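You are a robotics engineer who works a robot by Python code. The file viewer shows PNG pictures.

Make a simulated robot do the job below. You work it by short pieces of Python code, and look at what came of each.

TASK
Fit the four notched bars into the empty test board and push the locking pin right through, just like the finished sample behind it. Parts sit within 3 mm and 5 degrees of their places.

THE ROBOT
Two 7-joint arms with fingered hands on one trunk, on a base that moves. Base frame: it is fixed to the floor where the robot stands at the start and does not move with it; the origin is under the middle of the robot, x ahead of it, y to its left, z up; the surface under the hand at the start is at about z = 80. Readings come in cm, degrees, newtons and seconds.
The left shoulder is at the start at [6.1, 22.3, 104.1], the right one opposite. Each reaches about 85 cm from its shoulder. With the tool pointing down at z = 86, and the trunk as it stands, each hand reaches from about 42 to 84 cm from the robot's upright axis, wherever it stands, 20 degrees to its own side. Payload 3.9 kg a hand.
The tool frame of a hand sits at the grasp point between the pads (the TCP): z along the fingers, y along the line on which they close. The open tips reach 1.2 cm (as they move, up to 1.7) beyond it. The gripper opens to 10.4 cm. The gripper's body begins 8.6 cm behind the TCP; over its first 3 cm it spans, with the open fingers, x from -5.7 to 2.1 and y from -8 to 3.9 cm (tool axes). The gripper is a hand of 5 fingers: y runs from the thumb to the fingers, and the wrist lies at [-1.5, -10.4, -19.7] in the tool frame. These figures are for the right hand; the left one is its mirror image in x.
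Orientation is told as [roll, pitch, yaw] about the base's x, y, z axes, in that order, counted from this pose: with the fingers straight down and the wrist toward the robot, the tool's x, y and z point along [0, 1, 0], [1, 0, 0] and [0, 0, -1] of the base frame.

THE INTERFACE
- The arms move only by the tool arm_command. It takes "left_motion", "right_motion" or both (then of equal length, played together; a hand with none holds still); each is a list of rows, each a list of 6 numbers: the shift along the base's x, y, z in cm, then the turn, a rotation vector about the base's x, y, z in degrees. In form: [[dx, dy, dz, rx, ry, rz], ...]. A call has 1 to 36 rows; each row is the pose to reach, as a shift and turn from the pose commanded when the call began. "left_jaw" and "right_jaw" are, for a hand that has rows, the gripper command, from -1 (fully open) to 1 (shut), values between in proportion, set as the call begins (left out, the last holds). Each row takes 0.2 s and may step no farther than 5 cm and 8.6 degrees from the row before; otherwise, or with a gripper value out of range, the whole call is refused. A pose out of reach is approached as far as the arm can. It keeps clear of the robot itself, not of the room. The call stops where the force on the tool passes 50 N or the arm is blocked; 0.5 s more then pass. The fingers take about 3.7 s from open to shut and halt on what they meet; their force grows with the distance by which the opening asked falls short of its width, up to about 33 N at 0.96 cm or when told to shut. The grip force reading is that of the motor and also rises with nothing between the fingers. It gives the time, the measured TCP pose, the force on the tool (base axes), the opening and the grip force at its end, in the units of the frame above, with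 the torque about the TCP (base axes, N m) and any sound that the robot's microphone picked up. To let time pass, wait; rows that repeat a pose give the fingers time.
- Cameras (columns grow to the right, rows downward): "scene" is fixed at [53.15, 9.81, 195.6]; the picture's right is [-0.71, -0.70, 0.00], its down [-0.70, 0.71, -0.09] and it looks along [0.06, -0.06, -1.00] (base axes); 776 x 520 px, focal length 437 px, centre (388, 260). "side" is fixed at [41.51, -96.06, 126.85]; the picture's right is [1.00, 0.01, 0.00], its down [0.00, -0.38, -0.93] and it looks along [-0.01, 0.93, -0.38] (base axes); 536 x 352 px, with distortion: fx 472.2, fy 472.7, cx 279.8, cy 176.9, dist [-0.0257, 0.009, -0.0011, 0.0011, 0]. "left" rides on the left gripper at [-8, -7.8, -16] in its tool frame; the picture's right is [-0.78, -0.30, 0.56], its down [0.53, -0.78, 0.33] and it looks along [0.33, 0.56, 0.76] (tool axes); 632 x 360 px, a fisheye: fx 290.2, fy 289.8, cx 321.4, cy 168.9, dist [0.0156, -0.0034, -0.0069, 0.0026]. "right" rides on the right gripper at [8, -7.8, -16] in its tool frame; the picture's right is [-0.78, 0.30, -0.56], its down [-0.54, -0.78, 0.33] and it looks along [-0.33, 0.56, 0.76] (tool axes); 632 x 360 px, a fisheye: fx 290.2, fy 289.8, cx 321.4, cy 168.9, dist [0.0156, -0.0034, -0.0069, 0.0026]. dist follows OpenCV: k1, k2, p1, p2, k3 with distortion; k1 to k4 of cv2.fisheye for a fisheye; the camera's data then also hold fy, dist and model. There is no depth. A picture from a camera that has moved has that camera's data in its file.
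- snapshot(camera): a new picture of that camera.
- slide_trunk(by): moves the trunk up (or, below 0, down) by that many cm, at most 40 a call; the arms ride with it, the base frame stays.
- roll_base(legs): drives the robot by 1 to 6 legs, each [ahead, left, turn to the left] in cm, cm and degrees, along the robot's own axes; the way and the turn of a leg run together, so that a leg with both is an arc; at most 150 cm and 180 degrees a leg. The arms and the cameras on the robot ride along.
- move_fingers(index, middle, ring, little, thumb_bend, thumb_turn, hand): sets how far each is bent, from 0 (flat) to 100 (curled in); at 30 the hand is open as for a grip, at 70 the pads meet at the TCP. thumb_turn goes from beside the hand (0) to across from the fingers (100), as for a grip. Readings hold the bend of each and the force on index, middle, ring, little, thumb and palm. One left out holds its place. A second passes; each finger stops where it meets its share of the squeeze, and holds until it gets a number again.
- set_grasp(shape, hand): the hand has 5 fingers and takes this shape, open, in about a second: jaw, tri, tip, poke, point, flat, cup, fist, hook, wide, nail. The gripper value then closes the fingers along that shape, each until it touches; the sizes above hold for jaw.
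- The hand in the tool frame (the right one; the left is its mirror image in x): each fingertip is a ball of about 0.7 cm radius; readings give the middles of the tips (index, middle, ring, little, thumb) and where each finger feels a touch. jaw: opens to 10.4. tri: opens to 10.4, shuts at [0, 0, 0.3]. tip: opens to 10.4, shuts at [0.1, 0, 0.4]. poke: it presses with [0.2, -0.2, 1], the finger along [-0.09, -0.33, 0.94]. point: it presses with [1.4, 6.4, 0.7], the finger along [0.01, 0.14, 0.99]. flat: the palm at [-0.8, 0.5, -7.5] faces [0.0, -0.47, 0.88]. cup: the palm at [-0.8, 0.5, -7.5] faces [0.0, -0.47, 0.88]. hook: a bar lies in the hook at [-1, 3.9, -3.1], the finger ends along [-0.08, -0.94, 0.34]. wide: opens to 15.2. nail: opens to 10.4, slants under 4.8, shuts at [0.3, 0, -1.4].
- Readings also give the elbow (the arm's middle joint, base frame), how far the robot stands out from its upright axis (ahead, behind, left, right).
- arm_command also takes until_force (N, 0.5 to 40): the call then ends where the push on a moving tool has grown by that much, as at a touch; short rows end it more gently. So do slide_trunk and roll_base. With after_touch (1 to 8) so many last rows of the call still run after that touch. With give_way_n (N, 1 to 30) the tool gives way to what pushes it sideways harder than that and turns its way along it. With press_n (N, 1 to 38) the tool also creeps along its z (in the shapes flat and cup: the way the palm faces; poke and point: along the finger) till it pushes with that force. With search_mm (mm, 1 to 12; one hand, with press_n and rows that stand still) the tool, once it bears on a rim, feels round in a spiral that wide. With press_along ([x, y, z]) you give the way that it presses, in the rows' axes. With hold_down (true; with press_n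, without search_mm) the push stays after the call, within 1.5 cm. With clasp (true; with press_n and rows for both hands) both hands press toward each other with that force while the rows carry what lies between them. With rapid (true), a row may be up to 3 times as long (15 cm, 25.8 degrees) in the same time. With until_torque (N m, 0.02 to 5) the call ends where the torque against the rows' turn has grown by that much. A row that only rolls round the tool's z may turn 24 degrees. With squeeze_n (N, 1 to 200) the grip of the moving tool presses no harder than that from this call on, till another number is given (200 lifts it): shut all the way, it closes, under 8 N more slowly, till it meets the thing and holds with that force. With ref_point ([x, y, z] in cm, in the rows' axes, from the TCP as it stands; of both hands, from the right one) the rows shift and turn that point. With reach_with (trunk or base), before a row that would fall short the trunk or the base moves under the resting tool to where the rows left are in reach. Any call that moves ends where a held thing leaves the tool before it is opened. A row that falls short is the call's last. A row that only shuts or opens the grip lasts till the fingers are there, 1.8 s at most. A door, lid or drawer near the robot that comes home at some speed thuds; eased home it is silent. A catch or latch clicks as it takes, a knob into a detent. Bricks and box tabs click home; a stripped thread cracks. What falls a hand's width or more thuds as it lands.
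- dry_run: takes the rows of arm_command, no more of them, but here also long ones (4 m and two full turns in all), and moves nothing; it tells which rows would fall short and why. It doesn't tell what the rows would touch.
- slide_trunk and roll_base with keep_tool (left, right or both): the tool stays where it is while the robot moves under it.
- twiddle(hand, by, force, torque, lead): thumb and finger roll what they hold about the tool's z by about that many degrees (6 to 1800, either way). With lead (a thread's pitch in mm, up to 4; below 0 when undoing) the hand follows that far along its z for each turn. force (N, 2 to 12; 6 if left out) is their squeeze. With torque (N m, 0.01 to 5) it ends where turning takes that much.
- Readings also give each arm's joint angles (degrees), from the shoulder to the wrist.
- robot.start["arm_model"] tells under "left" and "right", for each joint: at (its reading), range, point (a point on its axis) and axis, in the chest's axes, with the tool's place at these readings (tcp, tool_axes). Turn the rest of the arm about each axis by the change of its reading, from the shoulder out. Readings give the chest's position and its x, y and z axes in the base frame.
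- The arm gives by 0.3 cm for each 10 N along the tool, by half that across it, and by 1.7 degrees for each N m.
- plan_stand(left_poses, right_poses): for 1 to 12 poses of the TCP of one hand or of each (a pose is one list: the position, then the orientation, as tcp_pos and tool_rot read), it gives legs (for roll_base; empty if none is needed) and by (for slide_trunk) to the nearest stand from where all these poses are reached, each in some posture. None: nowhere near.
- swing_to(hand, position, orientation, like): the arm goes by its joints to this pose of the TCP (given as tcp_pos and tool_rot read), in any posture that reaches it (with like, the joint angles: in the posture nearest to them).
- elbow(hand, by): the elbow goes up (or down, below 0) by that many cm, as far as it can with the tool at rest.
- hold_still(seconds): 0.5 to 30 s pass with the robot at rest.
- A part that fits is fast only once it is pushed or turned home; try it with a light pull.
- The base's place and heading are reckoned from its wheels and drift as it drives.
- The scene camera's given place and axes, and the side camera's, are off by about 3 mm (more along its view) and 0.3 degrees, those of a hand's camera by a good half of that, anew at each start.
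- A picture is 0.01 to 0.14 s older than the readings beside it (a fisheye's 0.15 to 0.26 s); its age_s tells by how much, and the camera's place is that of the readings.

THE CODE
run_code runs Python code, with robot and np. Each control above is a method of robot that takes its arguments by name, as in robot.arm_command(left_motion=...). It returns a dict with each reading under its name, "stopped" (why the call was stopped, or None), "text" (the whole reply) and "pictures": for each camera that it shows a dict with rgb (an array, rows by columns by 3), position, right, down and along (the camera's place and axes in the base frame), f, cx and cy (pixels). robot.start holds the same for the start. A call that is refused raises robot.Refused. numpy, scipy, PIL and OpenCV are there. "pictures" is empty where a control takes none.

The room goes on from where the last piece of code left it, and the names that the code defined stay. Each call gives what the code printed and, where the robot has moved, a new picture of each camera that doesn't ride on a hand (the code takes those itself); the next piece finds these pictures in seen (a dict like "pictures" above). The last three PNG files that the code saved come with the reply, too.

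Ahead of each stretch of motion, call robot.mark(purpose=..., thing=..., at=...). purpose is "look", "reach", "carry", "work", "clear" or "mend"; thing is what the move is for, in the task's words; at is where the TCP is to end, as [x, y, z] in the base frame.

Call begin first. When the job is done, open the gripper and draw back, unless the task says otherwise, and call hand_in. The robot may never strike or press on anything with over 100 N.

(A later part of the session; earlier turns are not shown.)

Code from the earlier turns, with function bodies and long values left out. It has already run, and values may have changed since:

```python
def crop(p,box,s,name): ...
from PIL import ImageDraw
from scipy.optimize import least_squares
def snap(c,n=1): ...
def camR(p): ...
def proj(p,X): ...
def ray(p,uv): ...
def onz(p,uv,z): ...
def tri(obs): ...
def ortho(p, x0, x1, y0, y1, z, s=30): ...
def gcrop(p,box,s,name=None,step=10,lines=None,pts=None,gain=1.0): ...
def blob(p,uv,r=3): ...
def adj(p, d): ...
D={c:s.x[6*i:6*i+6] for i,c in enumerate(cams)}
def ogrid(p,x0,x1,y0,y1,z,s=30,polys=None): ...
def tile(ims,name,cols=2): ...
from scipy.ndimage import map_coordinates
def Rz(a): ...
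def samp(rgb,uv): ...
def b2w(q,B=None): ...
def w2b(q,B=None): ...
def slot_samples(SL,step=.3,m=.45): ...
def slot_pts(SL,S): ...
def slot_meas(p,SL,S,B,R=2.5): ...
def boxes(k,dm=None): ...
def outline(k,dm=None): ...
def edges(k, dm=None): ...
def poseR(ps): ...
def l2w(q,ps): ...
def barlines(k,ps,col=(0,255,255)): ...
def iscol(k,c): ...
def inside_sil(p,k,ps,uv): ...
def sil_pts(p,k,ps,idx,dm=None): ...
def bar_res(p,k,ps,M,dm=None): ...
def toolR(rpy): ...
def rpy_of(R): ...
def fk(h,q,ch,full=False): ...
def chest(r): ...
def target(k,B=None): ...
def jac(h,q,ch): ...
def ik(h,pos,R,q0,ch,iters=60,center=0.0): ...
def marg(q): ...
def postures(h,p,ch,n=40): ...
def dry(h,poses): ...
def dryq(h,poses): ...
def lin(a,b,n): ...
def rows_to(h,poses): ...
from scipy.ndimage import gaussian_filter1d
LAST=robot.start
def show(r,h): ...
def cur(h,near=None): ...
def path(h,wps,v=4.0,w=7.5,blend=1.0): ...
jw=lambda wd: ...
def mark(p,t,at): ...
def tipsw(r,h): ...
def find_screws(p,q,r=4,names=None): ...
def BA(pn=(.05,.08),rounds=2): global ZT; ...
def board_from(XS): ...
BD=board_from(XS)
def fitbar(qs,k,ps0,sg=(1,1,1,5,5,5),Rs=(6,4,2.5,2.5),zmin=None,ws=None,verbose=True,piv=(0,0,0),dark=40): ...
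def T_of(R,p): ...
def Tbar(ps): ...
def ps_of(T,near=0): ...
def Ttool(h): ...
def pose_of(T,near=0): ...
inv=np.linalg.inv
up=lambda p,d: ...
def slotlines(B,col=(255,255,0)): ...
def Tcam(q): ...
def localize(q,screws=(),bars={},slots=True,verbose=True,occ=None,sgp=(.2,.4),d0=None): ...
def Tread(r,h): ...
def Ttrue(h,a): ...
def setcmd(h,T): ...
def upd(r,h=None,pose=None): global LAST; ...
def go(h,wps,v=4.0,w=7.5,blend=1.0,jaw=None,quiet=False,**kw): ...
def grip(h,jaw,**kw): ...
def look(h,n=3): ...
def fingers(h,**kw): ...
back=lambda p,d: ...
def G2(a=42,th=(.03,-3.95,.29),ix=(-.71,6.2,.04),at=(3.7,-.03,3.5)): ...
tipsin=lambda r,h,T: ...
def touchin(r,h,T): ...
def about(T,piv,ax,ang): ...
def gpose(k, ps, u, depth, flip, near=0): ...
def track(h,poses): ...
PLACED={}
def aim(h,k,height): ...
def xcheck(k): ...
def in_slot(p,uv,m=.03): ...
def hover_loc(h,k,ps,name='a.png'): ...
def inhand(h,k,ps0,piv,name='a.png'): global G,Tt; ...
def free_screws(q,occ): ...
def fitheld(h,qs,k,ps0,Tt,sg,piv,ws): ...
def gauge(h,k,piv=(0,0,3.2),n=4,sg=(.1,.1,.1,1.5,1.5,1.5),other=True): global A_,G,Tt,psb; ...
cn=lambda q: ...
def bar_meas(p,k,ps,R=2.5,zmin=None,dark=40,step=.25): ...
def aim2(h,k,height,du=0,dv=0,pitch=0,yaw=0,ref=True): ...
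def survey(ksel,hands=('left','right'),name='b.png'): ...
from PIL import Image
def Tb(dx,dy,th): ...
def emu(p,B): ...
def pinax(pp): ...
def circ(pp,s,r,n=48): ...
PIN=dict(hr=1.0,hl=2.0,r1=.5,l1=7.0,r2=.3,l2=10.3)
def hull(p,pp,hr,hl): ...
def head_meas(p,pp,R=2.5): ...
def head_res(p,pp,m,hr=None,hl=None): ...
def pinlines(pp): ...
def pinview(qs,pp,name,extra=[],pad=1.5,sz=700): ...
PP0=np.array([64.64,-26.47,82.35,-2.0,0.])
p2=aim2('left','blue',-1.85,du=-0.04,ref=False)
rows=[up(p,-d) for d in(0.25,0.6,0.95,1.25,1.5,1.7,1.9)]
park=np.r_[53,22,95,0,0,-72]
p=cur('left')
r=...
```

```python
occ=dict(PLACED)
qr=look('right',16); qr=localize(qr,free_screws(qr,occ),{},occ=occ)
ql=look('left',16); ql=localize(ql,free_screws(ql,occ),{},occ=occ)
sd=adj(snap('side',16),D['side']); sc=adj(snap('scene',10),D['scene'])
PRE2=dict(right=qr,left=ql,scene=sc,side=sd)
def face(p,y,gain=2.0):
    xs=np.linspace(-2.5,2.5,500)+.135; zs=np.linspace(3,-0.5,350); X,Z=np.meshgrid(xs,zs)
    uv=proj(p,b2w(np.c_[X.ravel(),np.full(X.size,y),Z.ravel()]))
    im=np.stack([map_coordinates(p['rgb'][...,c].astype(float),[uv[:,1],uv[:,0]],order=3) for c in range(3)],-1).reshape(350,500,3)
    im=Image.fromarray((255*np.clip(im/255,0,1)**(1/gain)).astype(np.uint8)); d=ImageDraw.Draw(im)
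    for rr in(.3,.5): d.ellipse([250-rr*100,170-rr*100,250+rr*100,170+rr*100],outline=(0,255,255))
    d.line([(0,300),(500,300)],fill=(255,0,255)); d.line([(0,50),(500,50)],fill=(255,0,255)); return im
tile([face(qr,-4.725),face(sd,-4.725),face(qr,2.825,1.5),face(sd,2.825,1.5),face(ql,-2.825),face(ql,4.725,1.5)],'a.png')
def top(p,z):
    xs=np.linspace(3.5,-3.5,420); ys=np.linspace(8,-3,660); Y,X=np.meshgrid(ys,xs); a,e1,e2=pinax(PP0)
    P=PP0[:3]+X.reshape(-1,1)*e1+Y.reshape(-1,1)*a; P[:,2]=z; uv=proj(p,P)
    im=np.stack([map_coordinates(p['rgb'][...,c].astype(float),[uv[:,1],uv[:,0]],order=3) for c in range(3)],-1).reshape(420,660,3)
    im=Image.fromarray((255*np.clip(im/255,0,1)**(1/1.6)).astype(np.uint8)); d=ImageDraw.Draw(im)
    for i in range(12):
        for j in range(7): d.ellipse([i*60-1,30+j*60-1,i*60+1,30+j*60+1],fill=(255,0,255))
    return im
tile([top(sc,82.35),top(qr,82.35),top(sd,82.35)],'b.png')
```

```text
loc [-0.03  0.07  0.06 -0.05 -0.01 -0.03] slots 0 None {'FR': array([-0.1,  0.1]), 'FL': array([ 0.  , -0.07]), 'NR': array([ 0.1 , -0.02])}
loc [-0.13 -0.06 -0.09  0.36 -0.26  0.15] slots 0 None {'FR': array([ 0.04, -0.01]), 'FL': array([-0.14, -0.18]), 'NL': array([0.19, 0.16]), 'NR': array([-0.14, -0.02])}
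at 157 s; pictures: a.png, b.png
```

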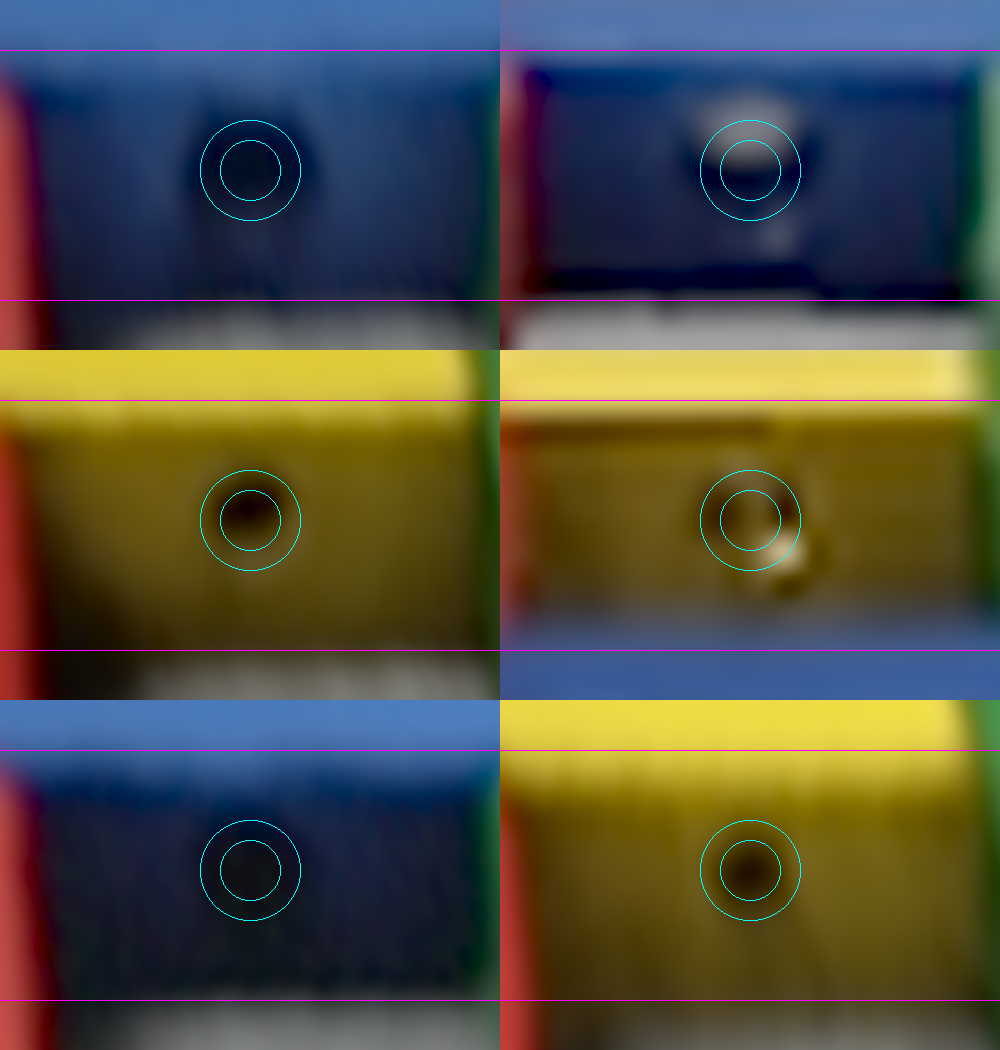

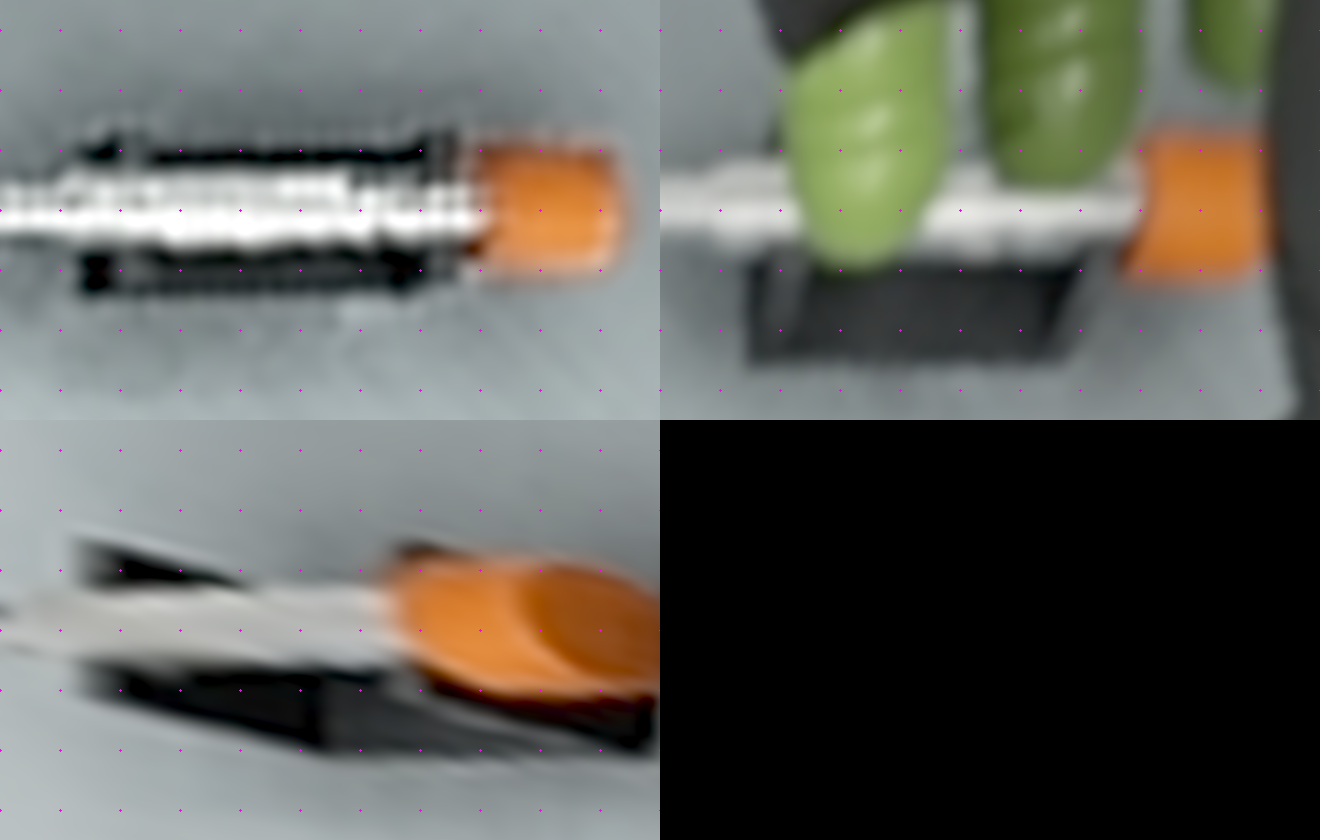

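```python
def Tpin(pp):
    a,e1,e2=pinax(pp); return T_of(np.c_[e1,a,e2],pp[:3])
def pp_of(T):
    a=T[:3,1]; return np.r_[T[:3,3],np.degrees(np.arctan2(-a[0],a[1])),np.degrees(np.arcsin(a[2]))]
PT=np.r_[b2w([0.12,-4.72,1.31]),BD['yaw'],0]
pg=np.r_[PP0[:3]-1.02*pinax(PP0)[0]+[0,0,0.28],0,0,PP0[3]]; print(pg,PT)
mark('reach','locking pin',pg)
r=upd(robot.set_grasp(shape='tri',hand='right'))
wps=[np.r_[62.5,-26,91,0,0,1],up(pg,3.3)]
ps=path('right',wps,v=2.4); o=dryq('right',ps); print(len(ps),o)
if 'every' in o:
    r=go('right',wps,v=2.4,jaw=jw(3.6))
    q=look('right',4); sd=adj(snap('side',4),D['side']); sc=adj(snap('scene',4),D['scene'])
    Tt=Ttrue('right',q); tp=list(tipsin(LAST,'right',Tt))
    gcrop(q,(130,60,430,330),4,'a.png',step=10,lines=pinlines(PP0),pts=tp)
    tile([gcrop(sd,(370,190,470,290),7,step=0,lines=pinlines(PP0),pts=tp),gcrop(sc,(410,120,510,220),7,step=0,lines=pinlines(PP0),pts=tp)],'b.png')
```

```text
[ 64.6  -27.49  82.63   0.     0.    -2.  ] [46.58  2.38 84.49 -1.8   0.  ]
11 every row is in reach
aim [ 64.6  -27.49  85.93   0.     0.    -2.  ] 11 rows
stopped: None clock 162.3
   tcp_pos [64.54, -27.42, 85.91]
   tool_rot [0.0, -0.1, -2.2]
   wrist_force [-0.4, 0.1, 0.3]
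   ft_torque [-0.03, -0.03, -0.01]
   grip_width 3.45
   grip_force 0.0
   finger forces [0.1, 0.1, 0.0, 0.0, 0.0, 0.1]
   fingertips [[0.82, 2.49, 0.47], [-0.86, 2.53, 0.4], [-2.56, -0.72, -5.46], [-3.69, -0.76, -6.2], [0.01, -2.46, 0.27]]
   joint angles [109.0, 28.7, -100.1, 82.6, 71.4, -57.7, 48.3]
   elbow [28.83, -45.02, 107.97]
   chest [6.54, -1.14, 104.75] {"right joints allow a turn about the tool's z of": [100.0, -80.0]}
at 162 s; pictures: scene, side, a.png, b.png
```

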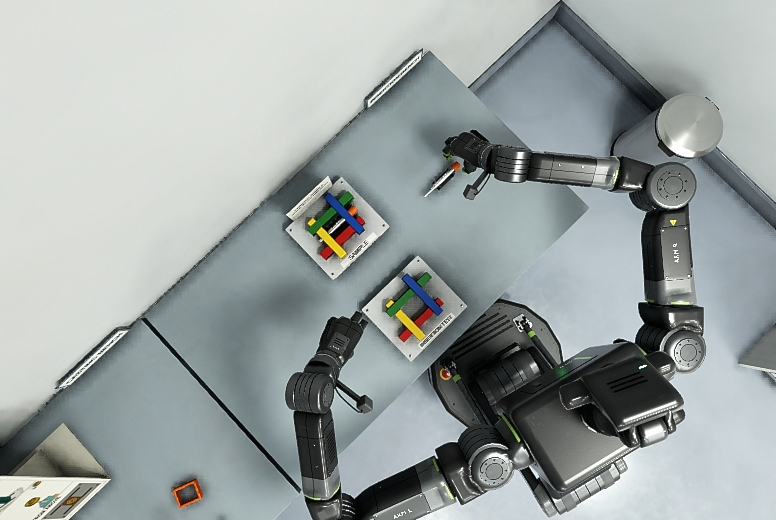

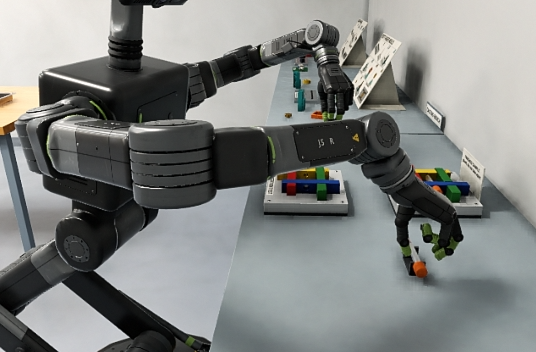

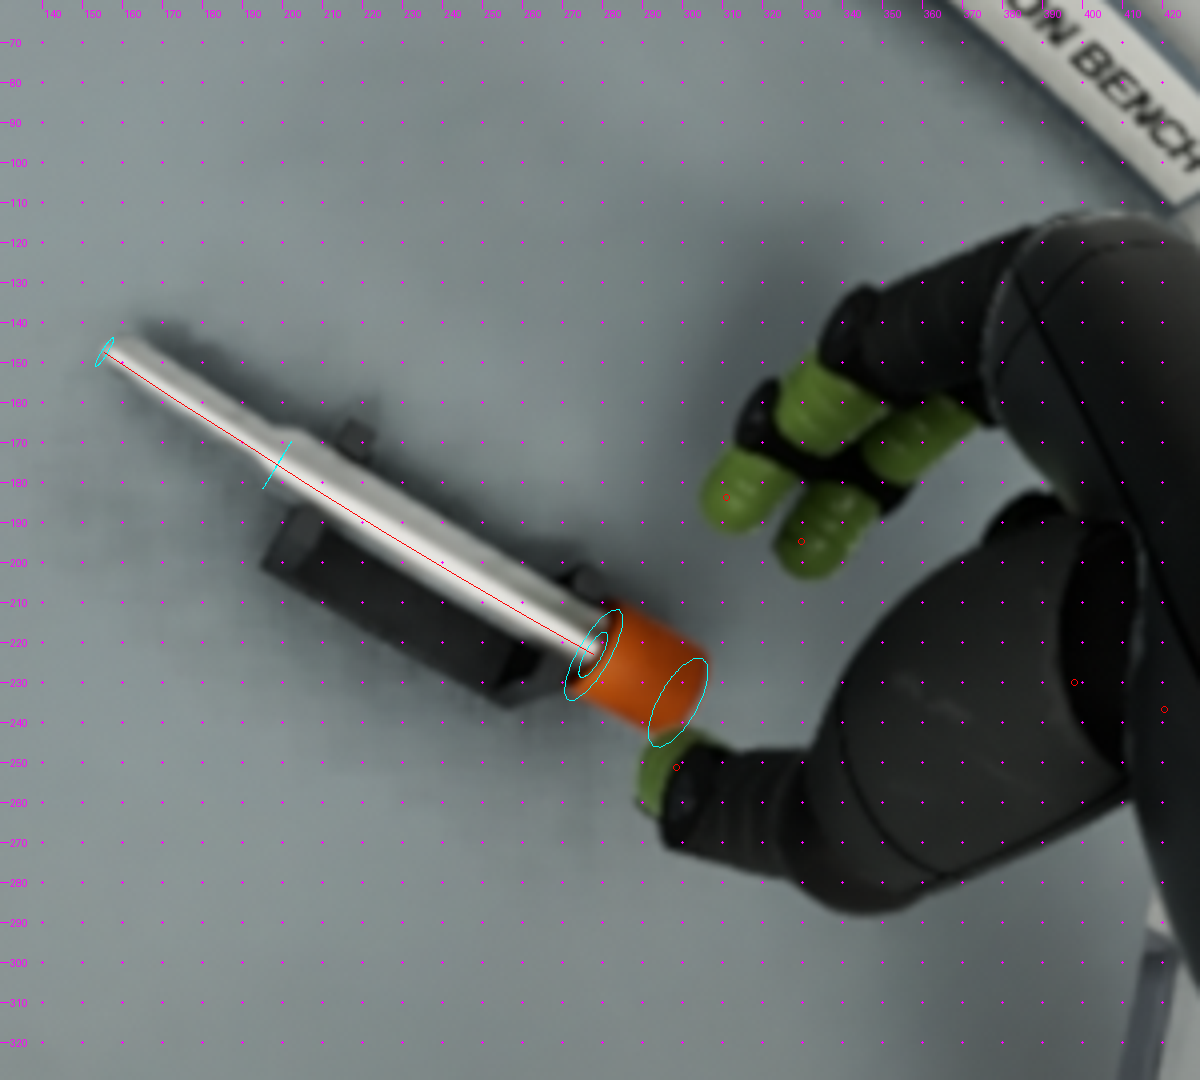

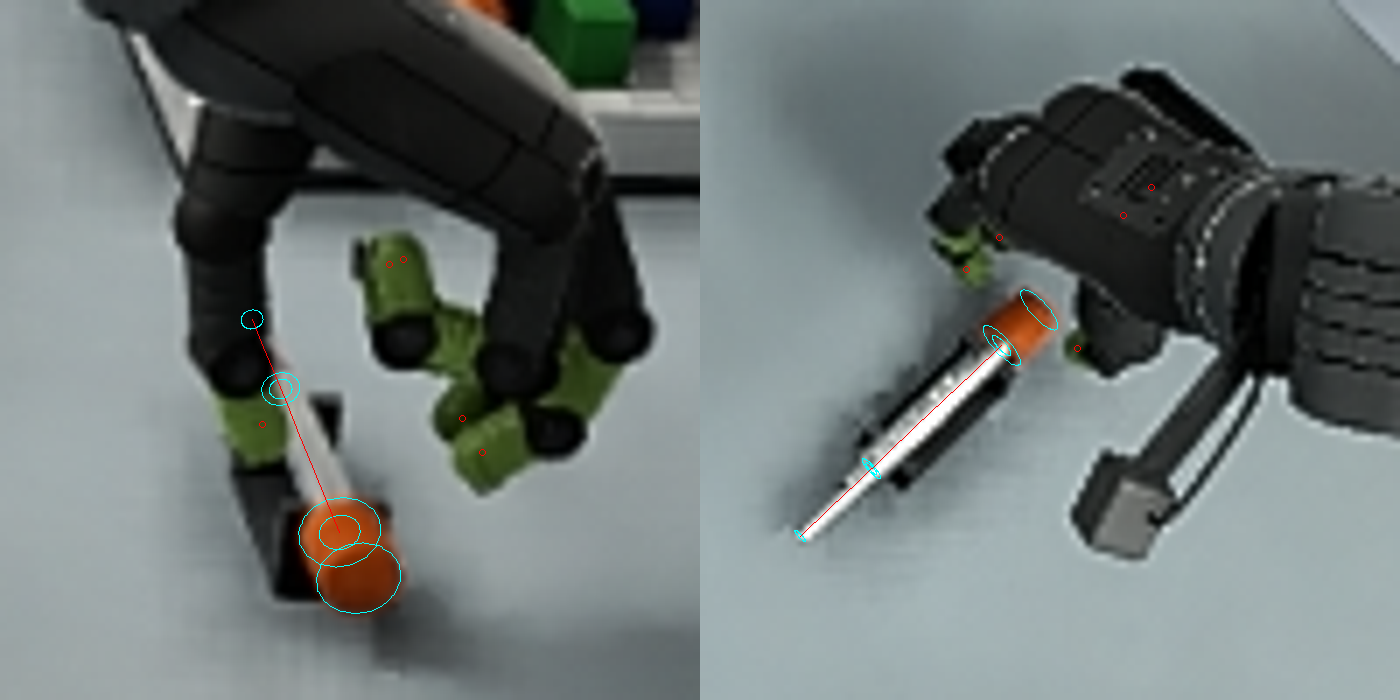

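```python
def shaft_pts(p,pp,S,side,r):
    a=pinax(pp)[0]; C=pp[:3]+S[:,None]*a; n=np.cross(a,C-p['position']); n/=np.linalg.norm(n,axis=1)[:,None]
    return C+(side*r)[:,None]*n
def shaft_meas(p,pp,R=2.5,smax=99,smin=.9):
    S=np.r_[np.arange(smin,PIN['l1']-.35,.25),np.arange(PIN['l1']+.5,PIN['l2']-.4,.2)]; S=S[S<smax]
    side=np.r_[np.ones(len(S)),-np.ones(len(S))]; S=np.r_[S,S]; r=np.where(S<PIN['l1'],PIN['r1'],PIN['r2'])
    uv=proj(p,shaft_pts(p,pp,S,side,r)); t=proj(p,shaft_pts(p,pp,S+.01,side,r))-uv; t/=np.linalg.norm(t,axis=1)[:,None]
    n=np.c_[t[:,1],-t[:,0]]; n*=np.sign(((proj(p,shaft_pts(p,pp,S,side,r+.01))-uv)*n).sum(1))[:,None]
    s=np.linspace(-R,R,51); g=sum(samp(p['rgb'],uv[:,None]+s[None,:,None]*n[:,None]+k*t[:,None]) for k in(-1,0,1))[...,0]/3
    dg=-gaussian_filter1d(g,.45/(s[1]-s[0]),axis=1,order=1,mode='nearest')/(s[1]-s[0]); j=dg.argmax(1); ok=(j>1)&(j<49)&(dg.max(1)>8)
    return S[ok],side[ok],(uv+s[j][:,None]*n)[ok],n[ok]
def shaft_res(p,pp,m,r1=None,r2=None):
    r=np.where(m[0]<PIN['l1'],r1 or PIN['r1'],r2 or PIN['r2']); return ((proj(p,shaft_pts(p,pp,m[0],m[1],r))-m[2])*m[3]).sum(1)
PIN.update(r1=.56,r2=.33)
pp=PP0+[0.17,0,0,0,0]
for it in range(3):
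    mh=head_meas(q,pp,3); ms=shaft_meas(q,pp,2.2)
    f=lambda x:np.concatenate([head_res(q,x[:5],mh,x[5],x[6])/.5,shaft_res(q,x[:5],ms,x[7],x[8])/.5,[(x[2]-82.35)/.01,x[4]/.05]])
    s=least_squares(f,np.r_[pp,PIN['hr'],PIN['hl'],PIN['r1'],PIN['r2']],loss='soft_l1'); x=s.x; pp=x[:5]; PIN.update(hr=x[5],hl=x[6],r1=x[7],r2=x[8]); print(x,len(mh[0]),len(ms[0]),np.median(np.abs(s.fun)))
gcrop(q,(140,130,320,260),8,'a.png',step=10,lines=pinlines(pp),pts=list(ms[2])+list(mh[0]))
print('tcp in pin',(inv(Tpin(pp))@Tt)[:3,3])
```

```text
[ 64.82 -26.48  82.35  -2.37   0.     0.99   1.96   0.58   0.31] 88 76 0.23232798103656194
[ 64.83 -26.47  82.35  -2.39   0.     0.98   1.97   0.58   0.31] 87 76 0.23128010937091487
[ 64.83 -26.47  82.35  -2.39   0.     0.98   1.97   0.58   0.31] 86 76 0.22393256127874395
tcp in pin [-0.12 -0.85  3.76]
at 162 s; pictures: a.png
```

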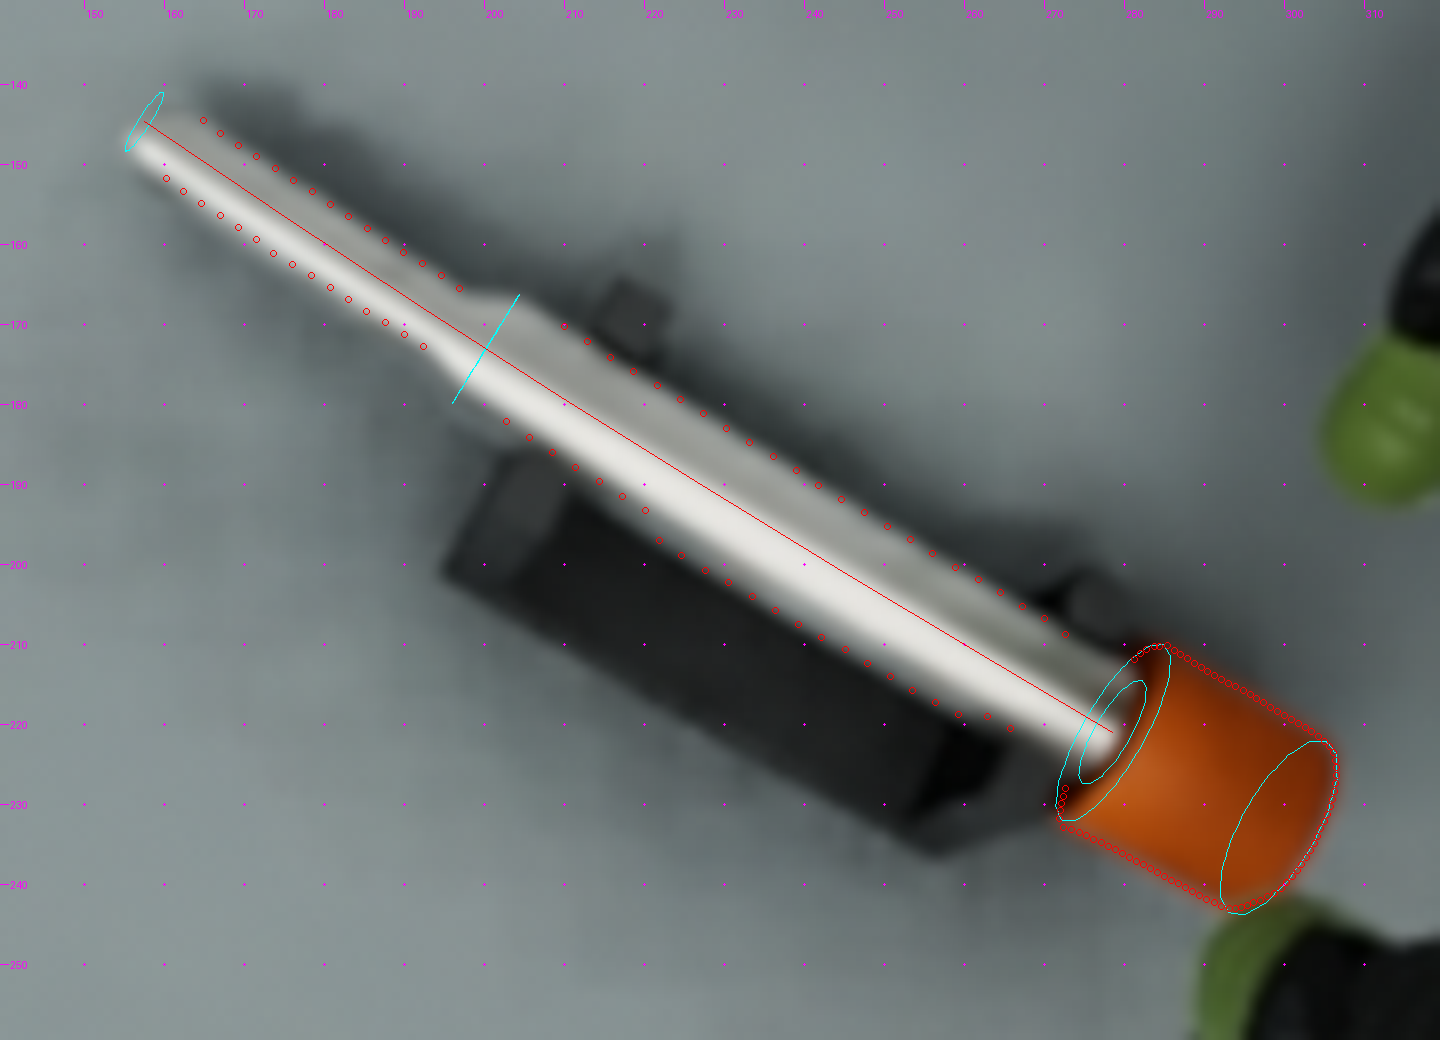

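```python
PIN.update(hr=.99,hl=1.98,r1=.59,r2=.32,l2=10.6); PPh=pp.copy()
p=cur('right'); p[:3]+=[0.12,0.0,-3.35]; p[5]=-2.2
mark('reach','locking pin',p)
r=go('right',[p],v=1.6,until_force=5)
q=look('right',4); sd=adj(snap('side',4),D['side']); sc=adj(snap('scene',4),D['scene'])
Tt=Ttrue('right',q); tp=list(tipsin(LAST,'right',Tt))
def fitpin1(q,pp,pri):
    for R in(3,2.2,2):
        mh=head_meas(q,pp,3); ms=shaft_meas(q,pp,R)
        s=least_squares(lambda x:np.concatenate([head_res(q,x,mh)/.5,shaft_res(q,x,ms)/.5,pri(x)]),pp,loss='soft_l1'); pp=s.x
    return pp,mh,ms
pp,mh,ms=fitpin1(q,PPh,lambda x:[(x[2]-82.35)/.01,x[4]/.05]); print(pp,pose_of(Tt),'tcp in pin',(inv(Tpin(pp))@Tt)[:3,3])
gcrop(q,(110,110,390,300),5,'a.png',step=10,lines=pinlines(pp),pts=tp)
tile([gcrop(sd,(390,230,460,300),10,step=0,lines=pinlines(PP0),pts=tp),gcrop(sc,(420,130,490,200),10,step=0,lines=pinlines(PP0),pts=tp)],'b.png')
```

```text
aim [ 64.72 -27.49  82.58   0.     0.    -2.2 ] 5 rows
stopped: None clock 164.4
   tcp_pos [64.7, -27.51, 82.68]
   tool_rot [0.0, -0.1, -2.2]
   wrist_force [0.5, 1.6, 0.0]
   ft_torque [-0.01, 0.0, -0.01]
   grip_width 3.45
   grip_force 0.0
   finger forces [0.1, 0.0, 0.0, 0.0, 0.0, 0.0]
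   fingertips [[0.82, 2.49, 0.47], [-0.86, 2.53, 0.4], [-2.56, -0.72, -5.46], [-3.69, -0.76, -6.2], [0.01, -2.46, 0.27]]
   joint angles [105.5, 28.5, -100.9, 82.1, 68.0, -55.2, 49.7]
   elbow [28.82, -45.32, 106.47]
   chest [6.54, -1.13, 104.75] {"right joints allow a turn about the tool's z of": [100.0, -80.0]}
[ 64.94 -26.29  82.35  -2.53  -0.  ] [ 64.94 -27.35  82.74   0.2   -0.03  -2.31] tcp in pin [ 0.05 -1.06  0.39]
at 164 s; pictures: scene, side, a.png, b.png
```

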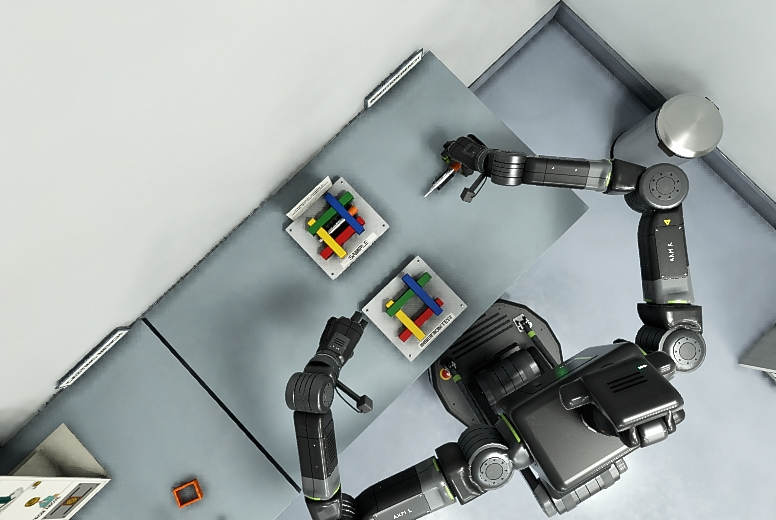

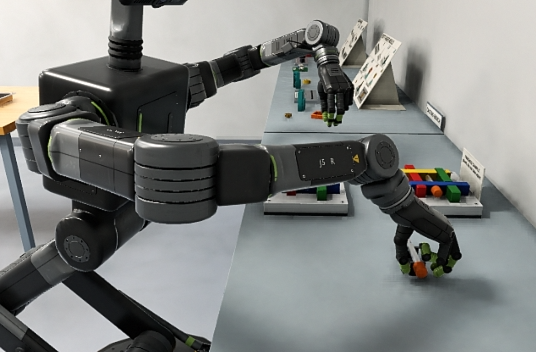

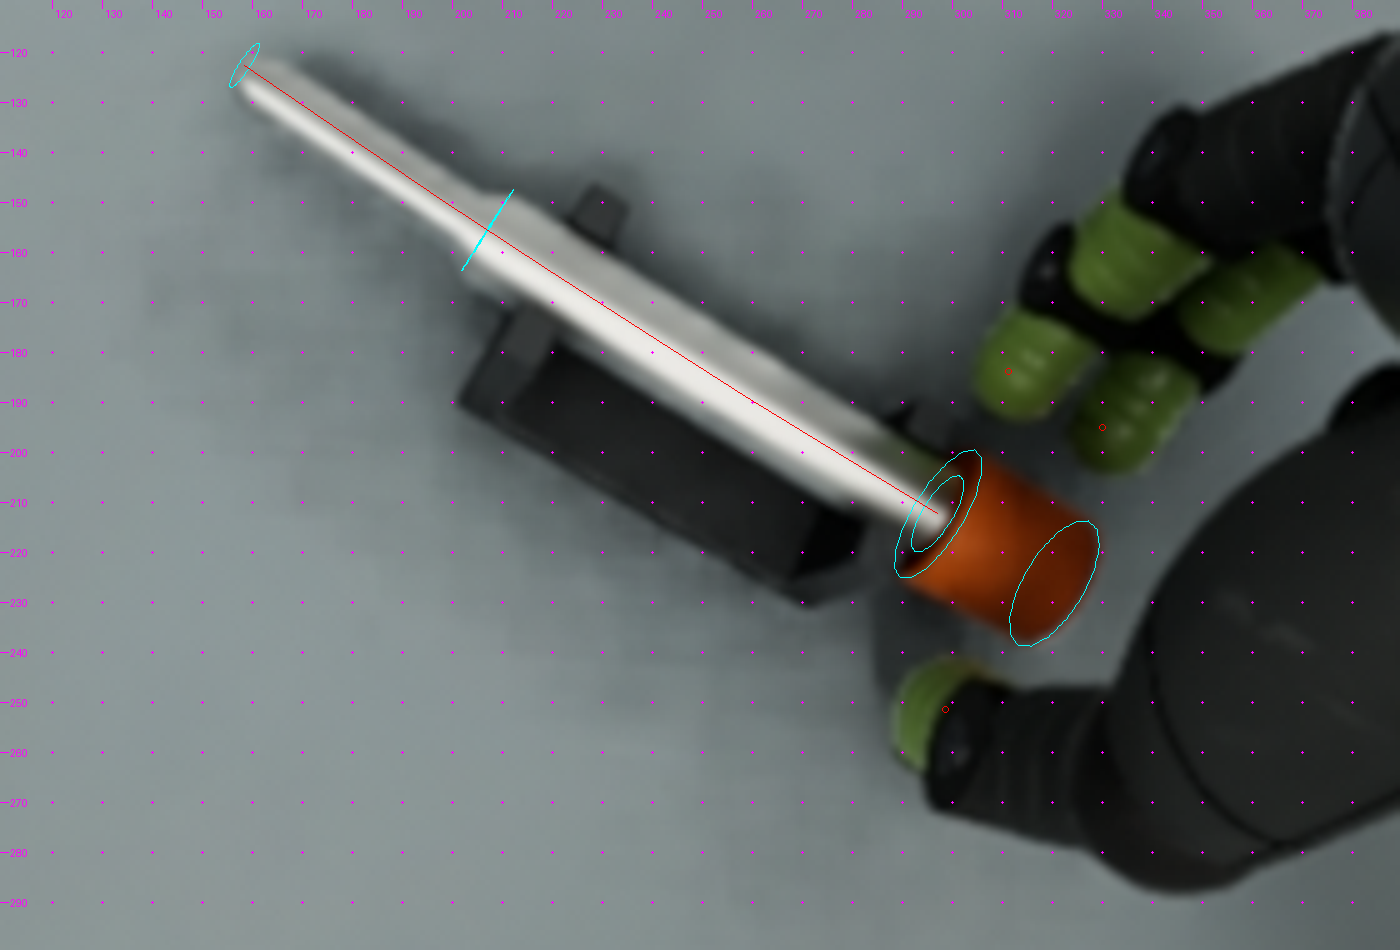

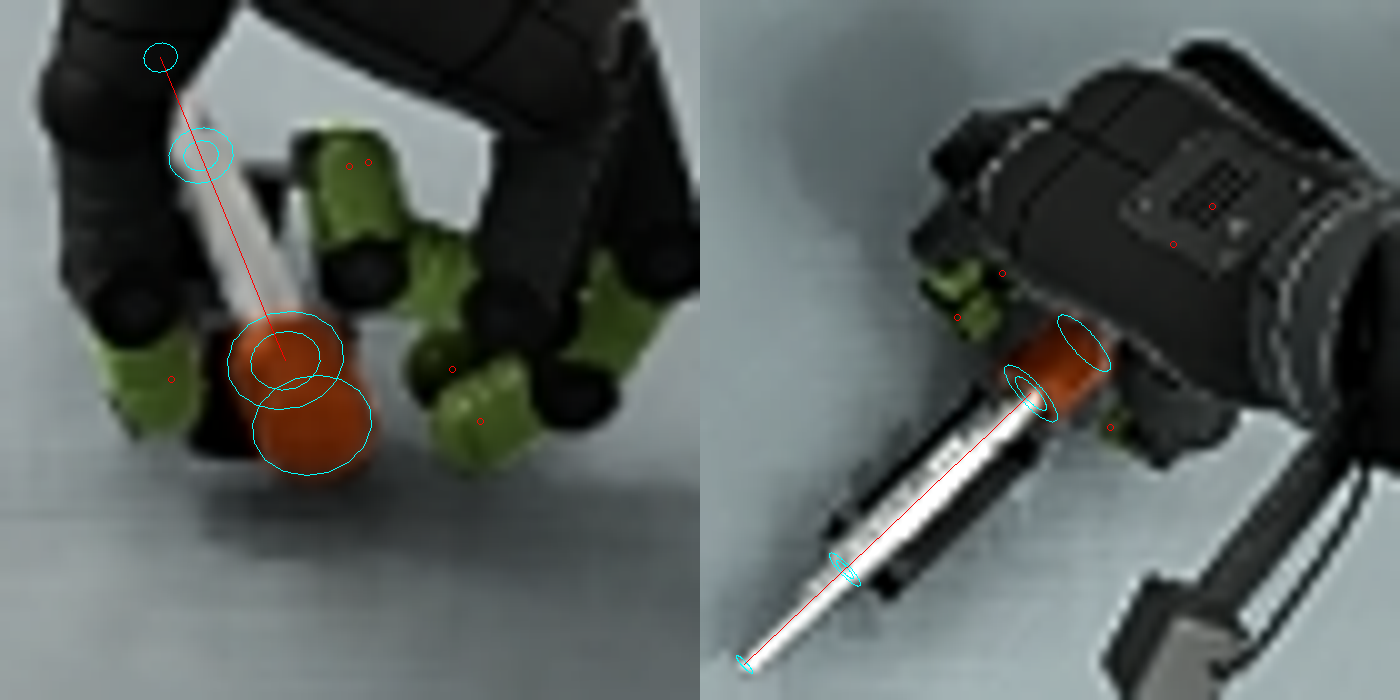

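```python
p=cur('right'); p[:3]+=[0.0,0.17,-0.05]
r=upd(robot.arm_command(right_motion=rows_to('right',[p]*6),right_jaw=float(jw(1.3)),squeeze_n=10),'right',p); show(r,'right')
def pinhand(name='a.png',pri=None):
    global Tt,GP,q,pp
    q=look('right',4); Tt=Ttrue('right',q); p0=pp_of(Tt@GP)
    pp,mh,ms=fitpin1(q,p0,pri or (lambda x:[(x[2]-p0[2])/.03,(x[4]-p0[4])/.3]))
    pp,mh,ms=fitpin1(q,pp,pri or (lambda x:[(x[2]-p0[2])/.03,(x[4]-p0[4])/.3]))
    print('pin',pp,'was',p0,'n',len(mh[0]),len(ms[0]),'med',np.median(np.abs(shaft_res(q,pp,ms))))
    Gn=inv(Tt)@Tpin(pp); print('touch in pin',touchin(LAST,'right',inv(Gn)),'tcp in pin',inv(Gn)[:3,3])
    gcrop(q,(110,80,390,290),5,name,step=10,lines=pinlines(pp),pts=list(tipsin(LAST,'right',Tt))); return Gn
GP=inv(Ttrue('right',look('right',1)))@Tpin(pp); GP=pinhand()
sd=adj(snap('side',4),D['side']); sc=adj(snap('scene',4),D['scene'])
tile([gcrop(sd,(390,230,460,300),10,step=0,lines=pinlines(PP0)),gcrop(sc,(420,130,490,200),10,step=0,lines=pinlines(PP0))],'b.png')
```

```text
stopped: None clock 166.1
   tcp_pos [64.8, -27.36, 82.68]
   tool_rot [0.0, -0.1, -2.3]
   wrist_force [1.1, -1.3, -0.6]
   ft_torque [-0.04, -0.01, -0.04]
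   grip_width 1.55
   grip_force 6.3
   finger forces [3.6, 3.2, 0.0, 0.0, 5.5, 0.0]
   fingertips [[0.93, 1.44, 0.36], [-0.9, 1.4, 0.45], [-2.48, -0.64, -6.28], [-3.63, -0.71, -6.79], [-0.03, -1.71, 0.3]]
   joint angles [105.5, 28.3, -100.9, 82.2, 67.8, -55.3, 50.1]
   elbow [28.44, -45.14, 106.27]
   chest [6.56, -1.15, 104.75] {'left_mean force': [-0.03, -0.06, -0.04], 'right_mean force': [0.41, -0.56, -0.05], 'right_touch': [[0.95, 0.94, 0.47], [-0.86, 0.77, 0.52], None, None, [0.02, -1.11, 0.46]], "right joints allow a turn about the tool's z of": [100.0, -80.0]}
pin [ 64.64 -27.08  82.36  -3.33  -0.08] was [ 64.94 -26.29  82.35  -2.53  -0.  ] n 21 71 med 0.42293277155855746
touch in pin [array([ 1.05,  0.71, -0.02]), array([ 0.91, -1.1 , -0.07]), None, None, array([-0.98, -0.26, -0.01])] tcp in pin [ 0.13 -0.26  0.45]
at 166 s; pictures: scene, side, a.png, b.png
```

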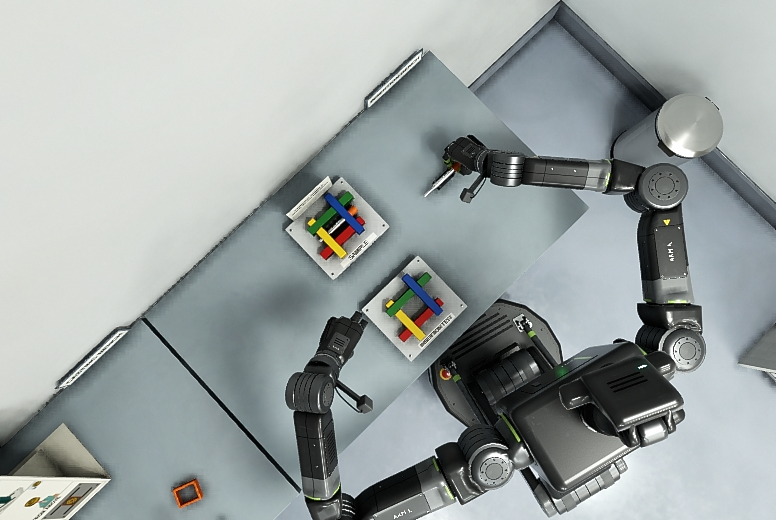

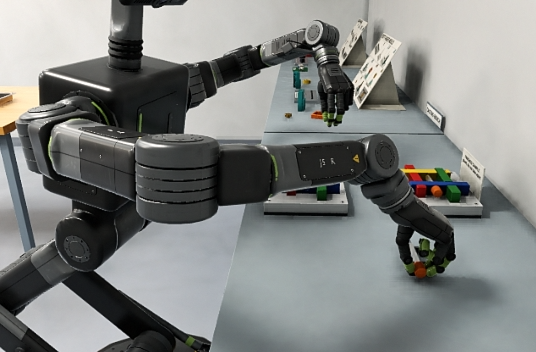

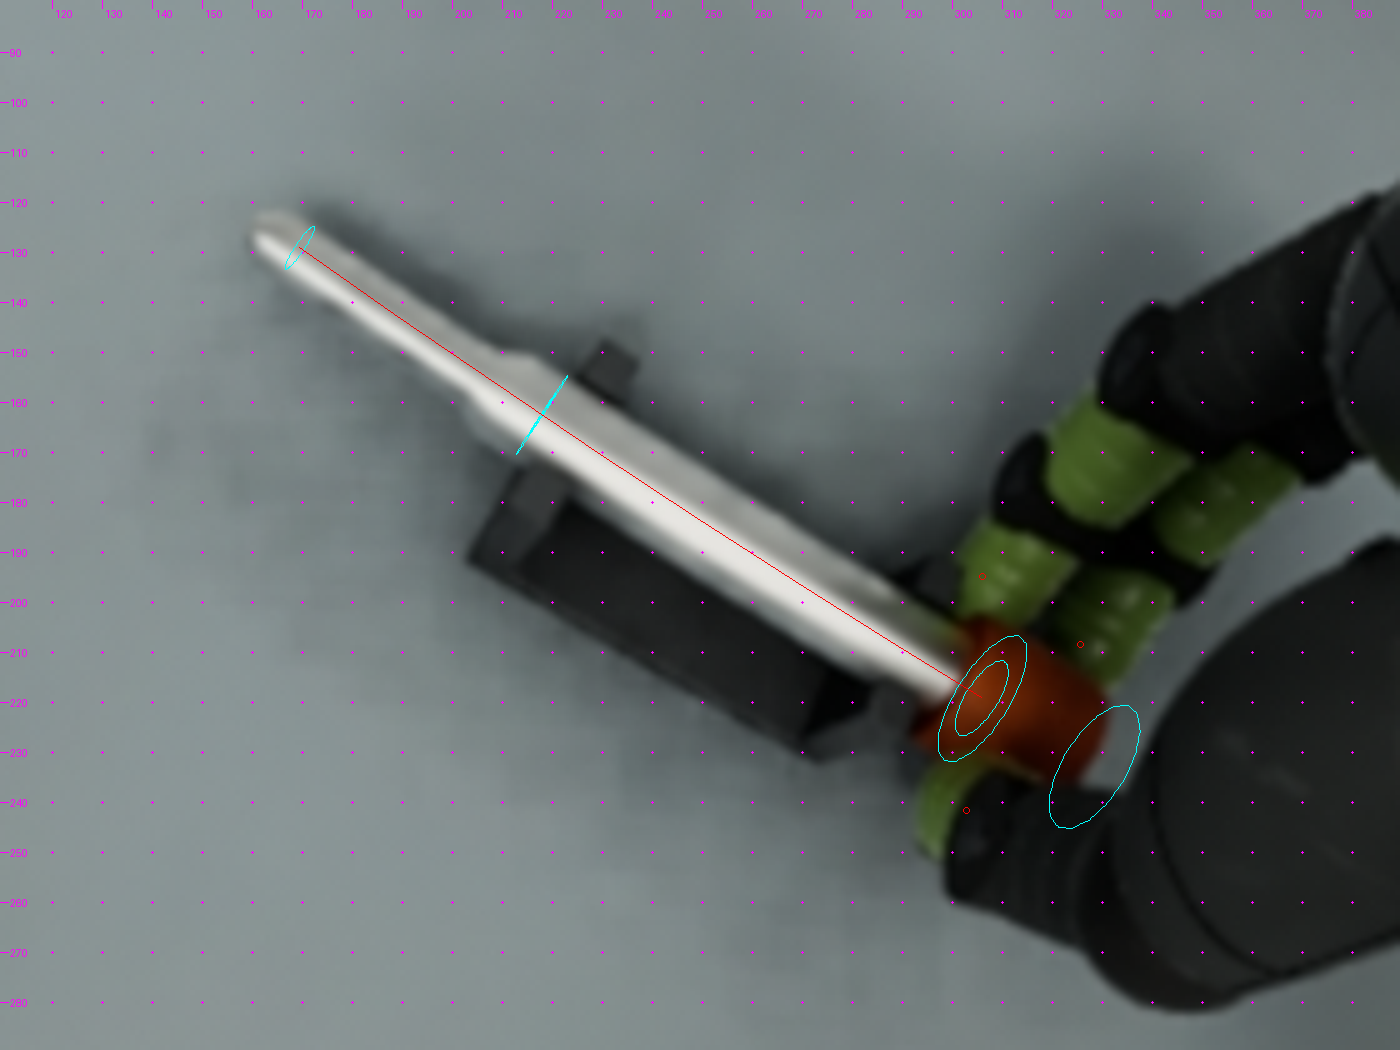

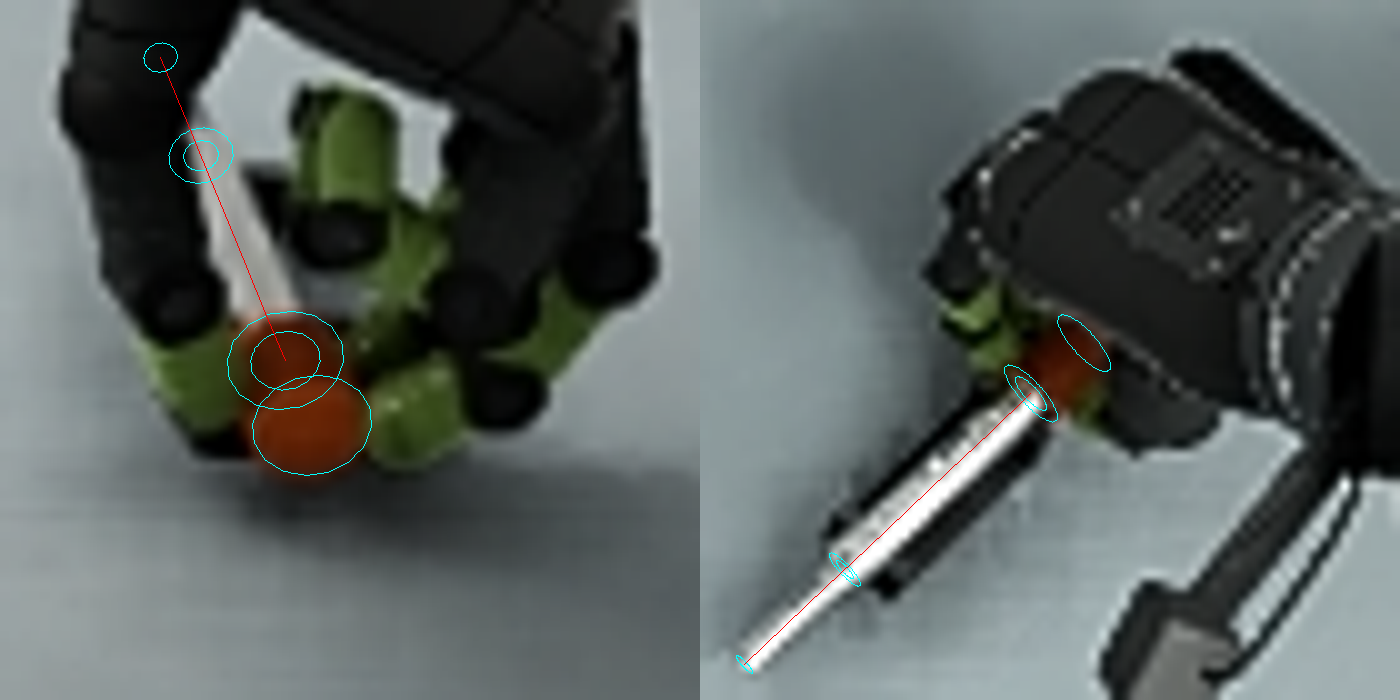

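```python
GP=inv(Tt)@Tpin(np.r_[pp[:3]+0.66*pinax(pp)[0],pp[3:]])
r=grip('right',jw(1.0),squeeze_n=14)
if min(r['right_finger forces'][:2])>2.5:
    mark('carry','locking pin',PT[:3]+[0,-12.5,0.4])
    p=cur('right'); r=go('right',[up(p,3.2)],v=1.2)
    def head_meas(p,pp,R=2.5):
        Hh,uv=hull(p,pp,PIN['hr'],PIN['hl']); V=uv[Hh.vertices]; V=np.r_[V,V[:1]]; c=np.r_[0,np.cumsum(np.linalg.norm(np.diff(V,axis=0),axis=1))]
        t=np.arange(0,c[-1],1.0); P=np.c_[np.interp(t,c,V[:,0]),np.interp(t,c,V[:,1])]
        n=Hh.equations[np.argmax(P@Hh.equations[:,:2].T+Hh.equations[:,2],1),:2]
        s=np.linspace(-R,R,41); g=samp(p['rgb'],P[:,None]+s[None,:,None]*n[:,None]); o=g[...,0]-g[...,1]
        oi=o[:,:3].mean(1); oo=o[:,-3:].mean(1); a=np.clip((o-oo[:,None])/(oi-oo+1e-6)[:,None],0,1); e=-R+a.mean(1)*2*R
        co=g[:,-3:].mean(1); ci=g[:,:3].mean(1); H,W=p['rgb'].shape[:2]
        ok=(oi>22)&(oo<.3*oi)&(P[:,1]>R+1)&(P[:,1]<H-R-2)
        occl=(co.max(1)<35)|(co[:,1]>1.3*co[:,2])|(co[:,2]>1.5*co[:,0])|(co.min(1)>190)
        return (P+e[:,None]*n)[ok],occl[ok]
    def pri(x):
        p0=pp_of(Tt@GP); return np.r_[((x[:3]-pinax(x)[0])-(p0[:3]-pinax(p0)[0]))/.04,(x[4]-p0[4])/1,(x[3]-p0[3])/1]
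    Gn=pinhand(pri=pri)
    sd=adj(snap('side',4),D['side']); sc=adj(snap('scene',4),D['scene'])
    tile([gcrop(sd,(380,200,470,290),8,step=0,lines=pinlines(pp)),gcrop(sc,(415,130,495,210),9,step=0,lines=pinlines(pp))],'b.png')
```

```text
stopped: None clock 166.7
   tcp_pos [64.81, -27.37, 82.69]
   tool_rot [0.0, -0.1, -2.3]
   wrist_force [0.9, -1.1, 0.6]
   ft_torque [-0.02, 0.02, -0.04]
   grip_width 1.5
   grip_force 9.8
   finger forces [5.9, 4.3, 0.0, 0.0, 8.5, 0.1]
   fingertips [[0.86, 1.29, 0.36], [-0.78, 1.33, 0.36], [-2.56, -0.52, -6.45], [-3.7, -0.51, -6.99], [-0.03, -1.71, 0.3]]
   joint angles [105.5, 28.3, -100.8, 82.2, 67.8, -55.3, 50.0]
   elbow [28.44, -45.14, 106.27]
   chest [6.56, -1.16, 104.75] {'left_mean force': [-0.39, -0.19, -0.14], 'right_mean force': [0.79, -0.8, 0.08], 'right_touch': [[0.98, 0.83, 0.34], [-0.82, 0.74, 0.43], None, None, [-0.04, -1.04, 0.4]], "right joints allow a turn about the tool's z of": [100.0, -80.0]}
aim [ 64.72 -27.32  85.73   0.     0.    -2.2 ] 5 rows
stopped: None clock 168.1
   tcp_pos [64.6, -27.47, 85.87]
   tool_rot [0.0, -0.1, -2.2]
   wrist_force [-0.6, 0.5, -0.4]
   ft_torque [-0.03, 0.0, 0.03]
   grip_width 1.44
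   grip_force 10.1
   finger forces [4.6, 4.5, 0.0, 0.0, 9.0, 0.0]
   fingertips [[0.79, 1.31, 0.42], [-0.9, 1.33, 0.33], [-2.45, -0.45, -6.6], [-3.59, -0.52, -7.09], [-0.03, -1.71, 0.3]]
   joint angles [108.8, 28.5, -100.2, 82.5, 71.2, -57.5, 48.3]
   elbow [28.98, -45.15, 108.33]
   chest [6.53, -1.13, 104.79] {'right_touch': [[0.78, 0.82, 0.42], [-0.95, 0.81, 0.44], None, None, [-0.03, -1.21, 0.36]], "right joints allow a turn about the tool's z of": [100.0, -80.0]}
pin [ 64.64 -26.55  85.45  -2.48  -1.26] was [ 64.7  -26.45  85.46  -3.42  -0.25] n 75 74 med 0.3921601662983688
touch in pin [array([ 0.99, -0.03,  0.05]), array([ 0.98, -1.76, -0.01]), None, None, array([-1.04, -0.85,  0.09])] tcp in pin [ 0.17 -0.82  0.45]
at 168 s; pictures: scene, side, a.png, b.png
```

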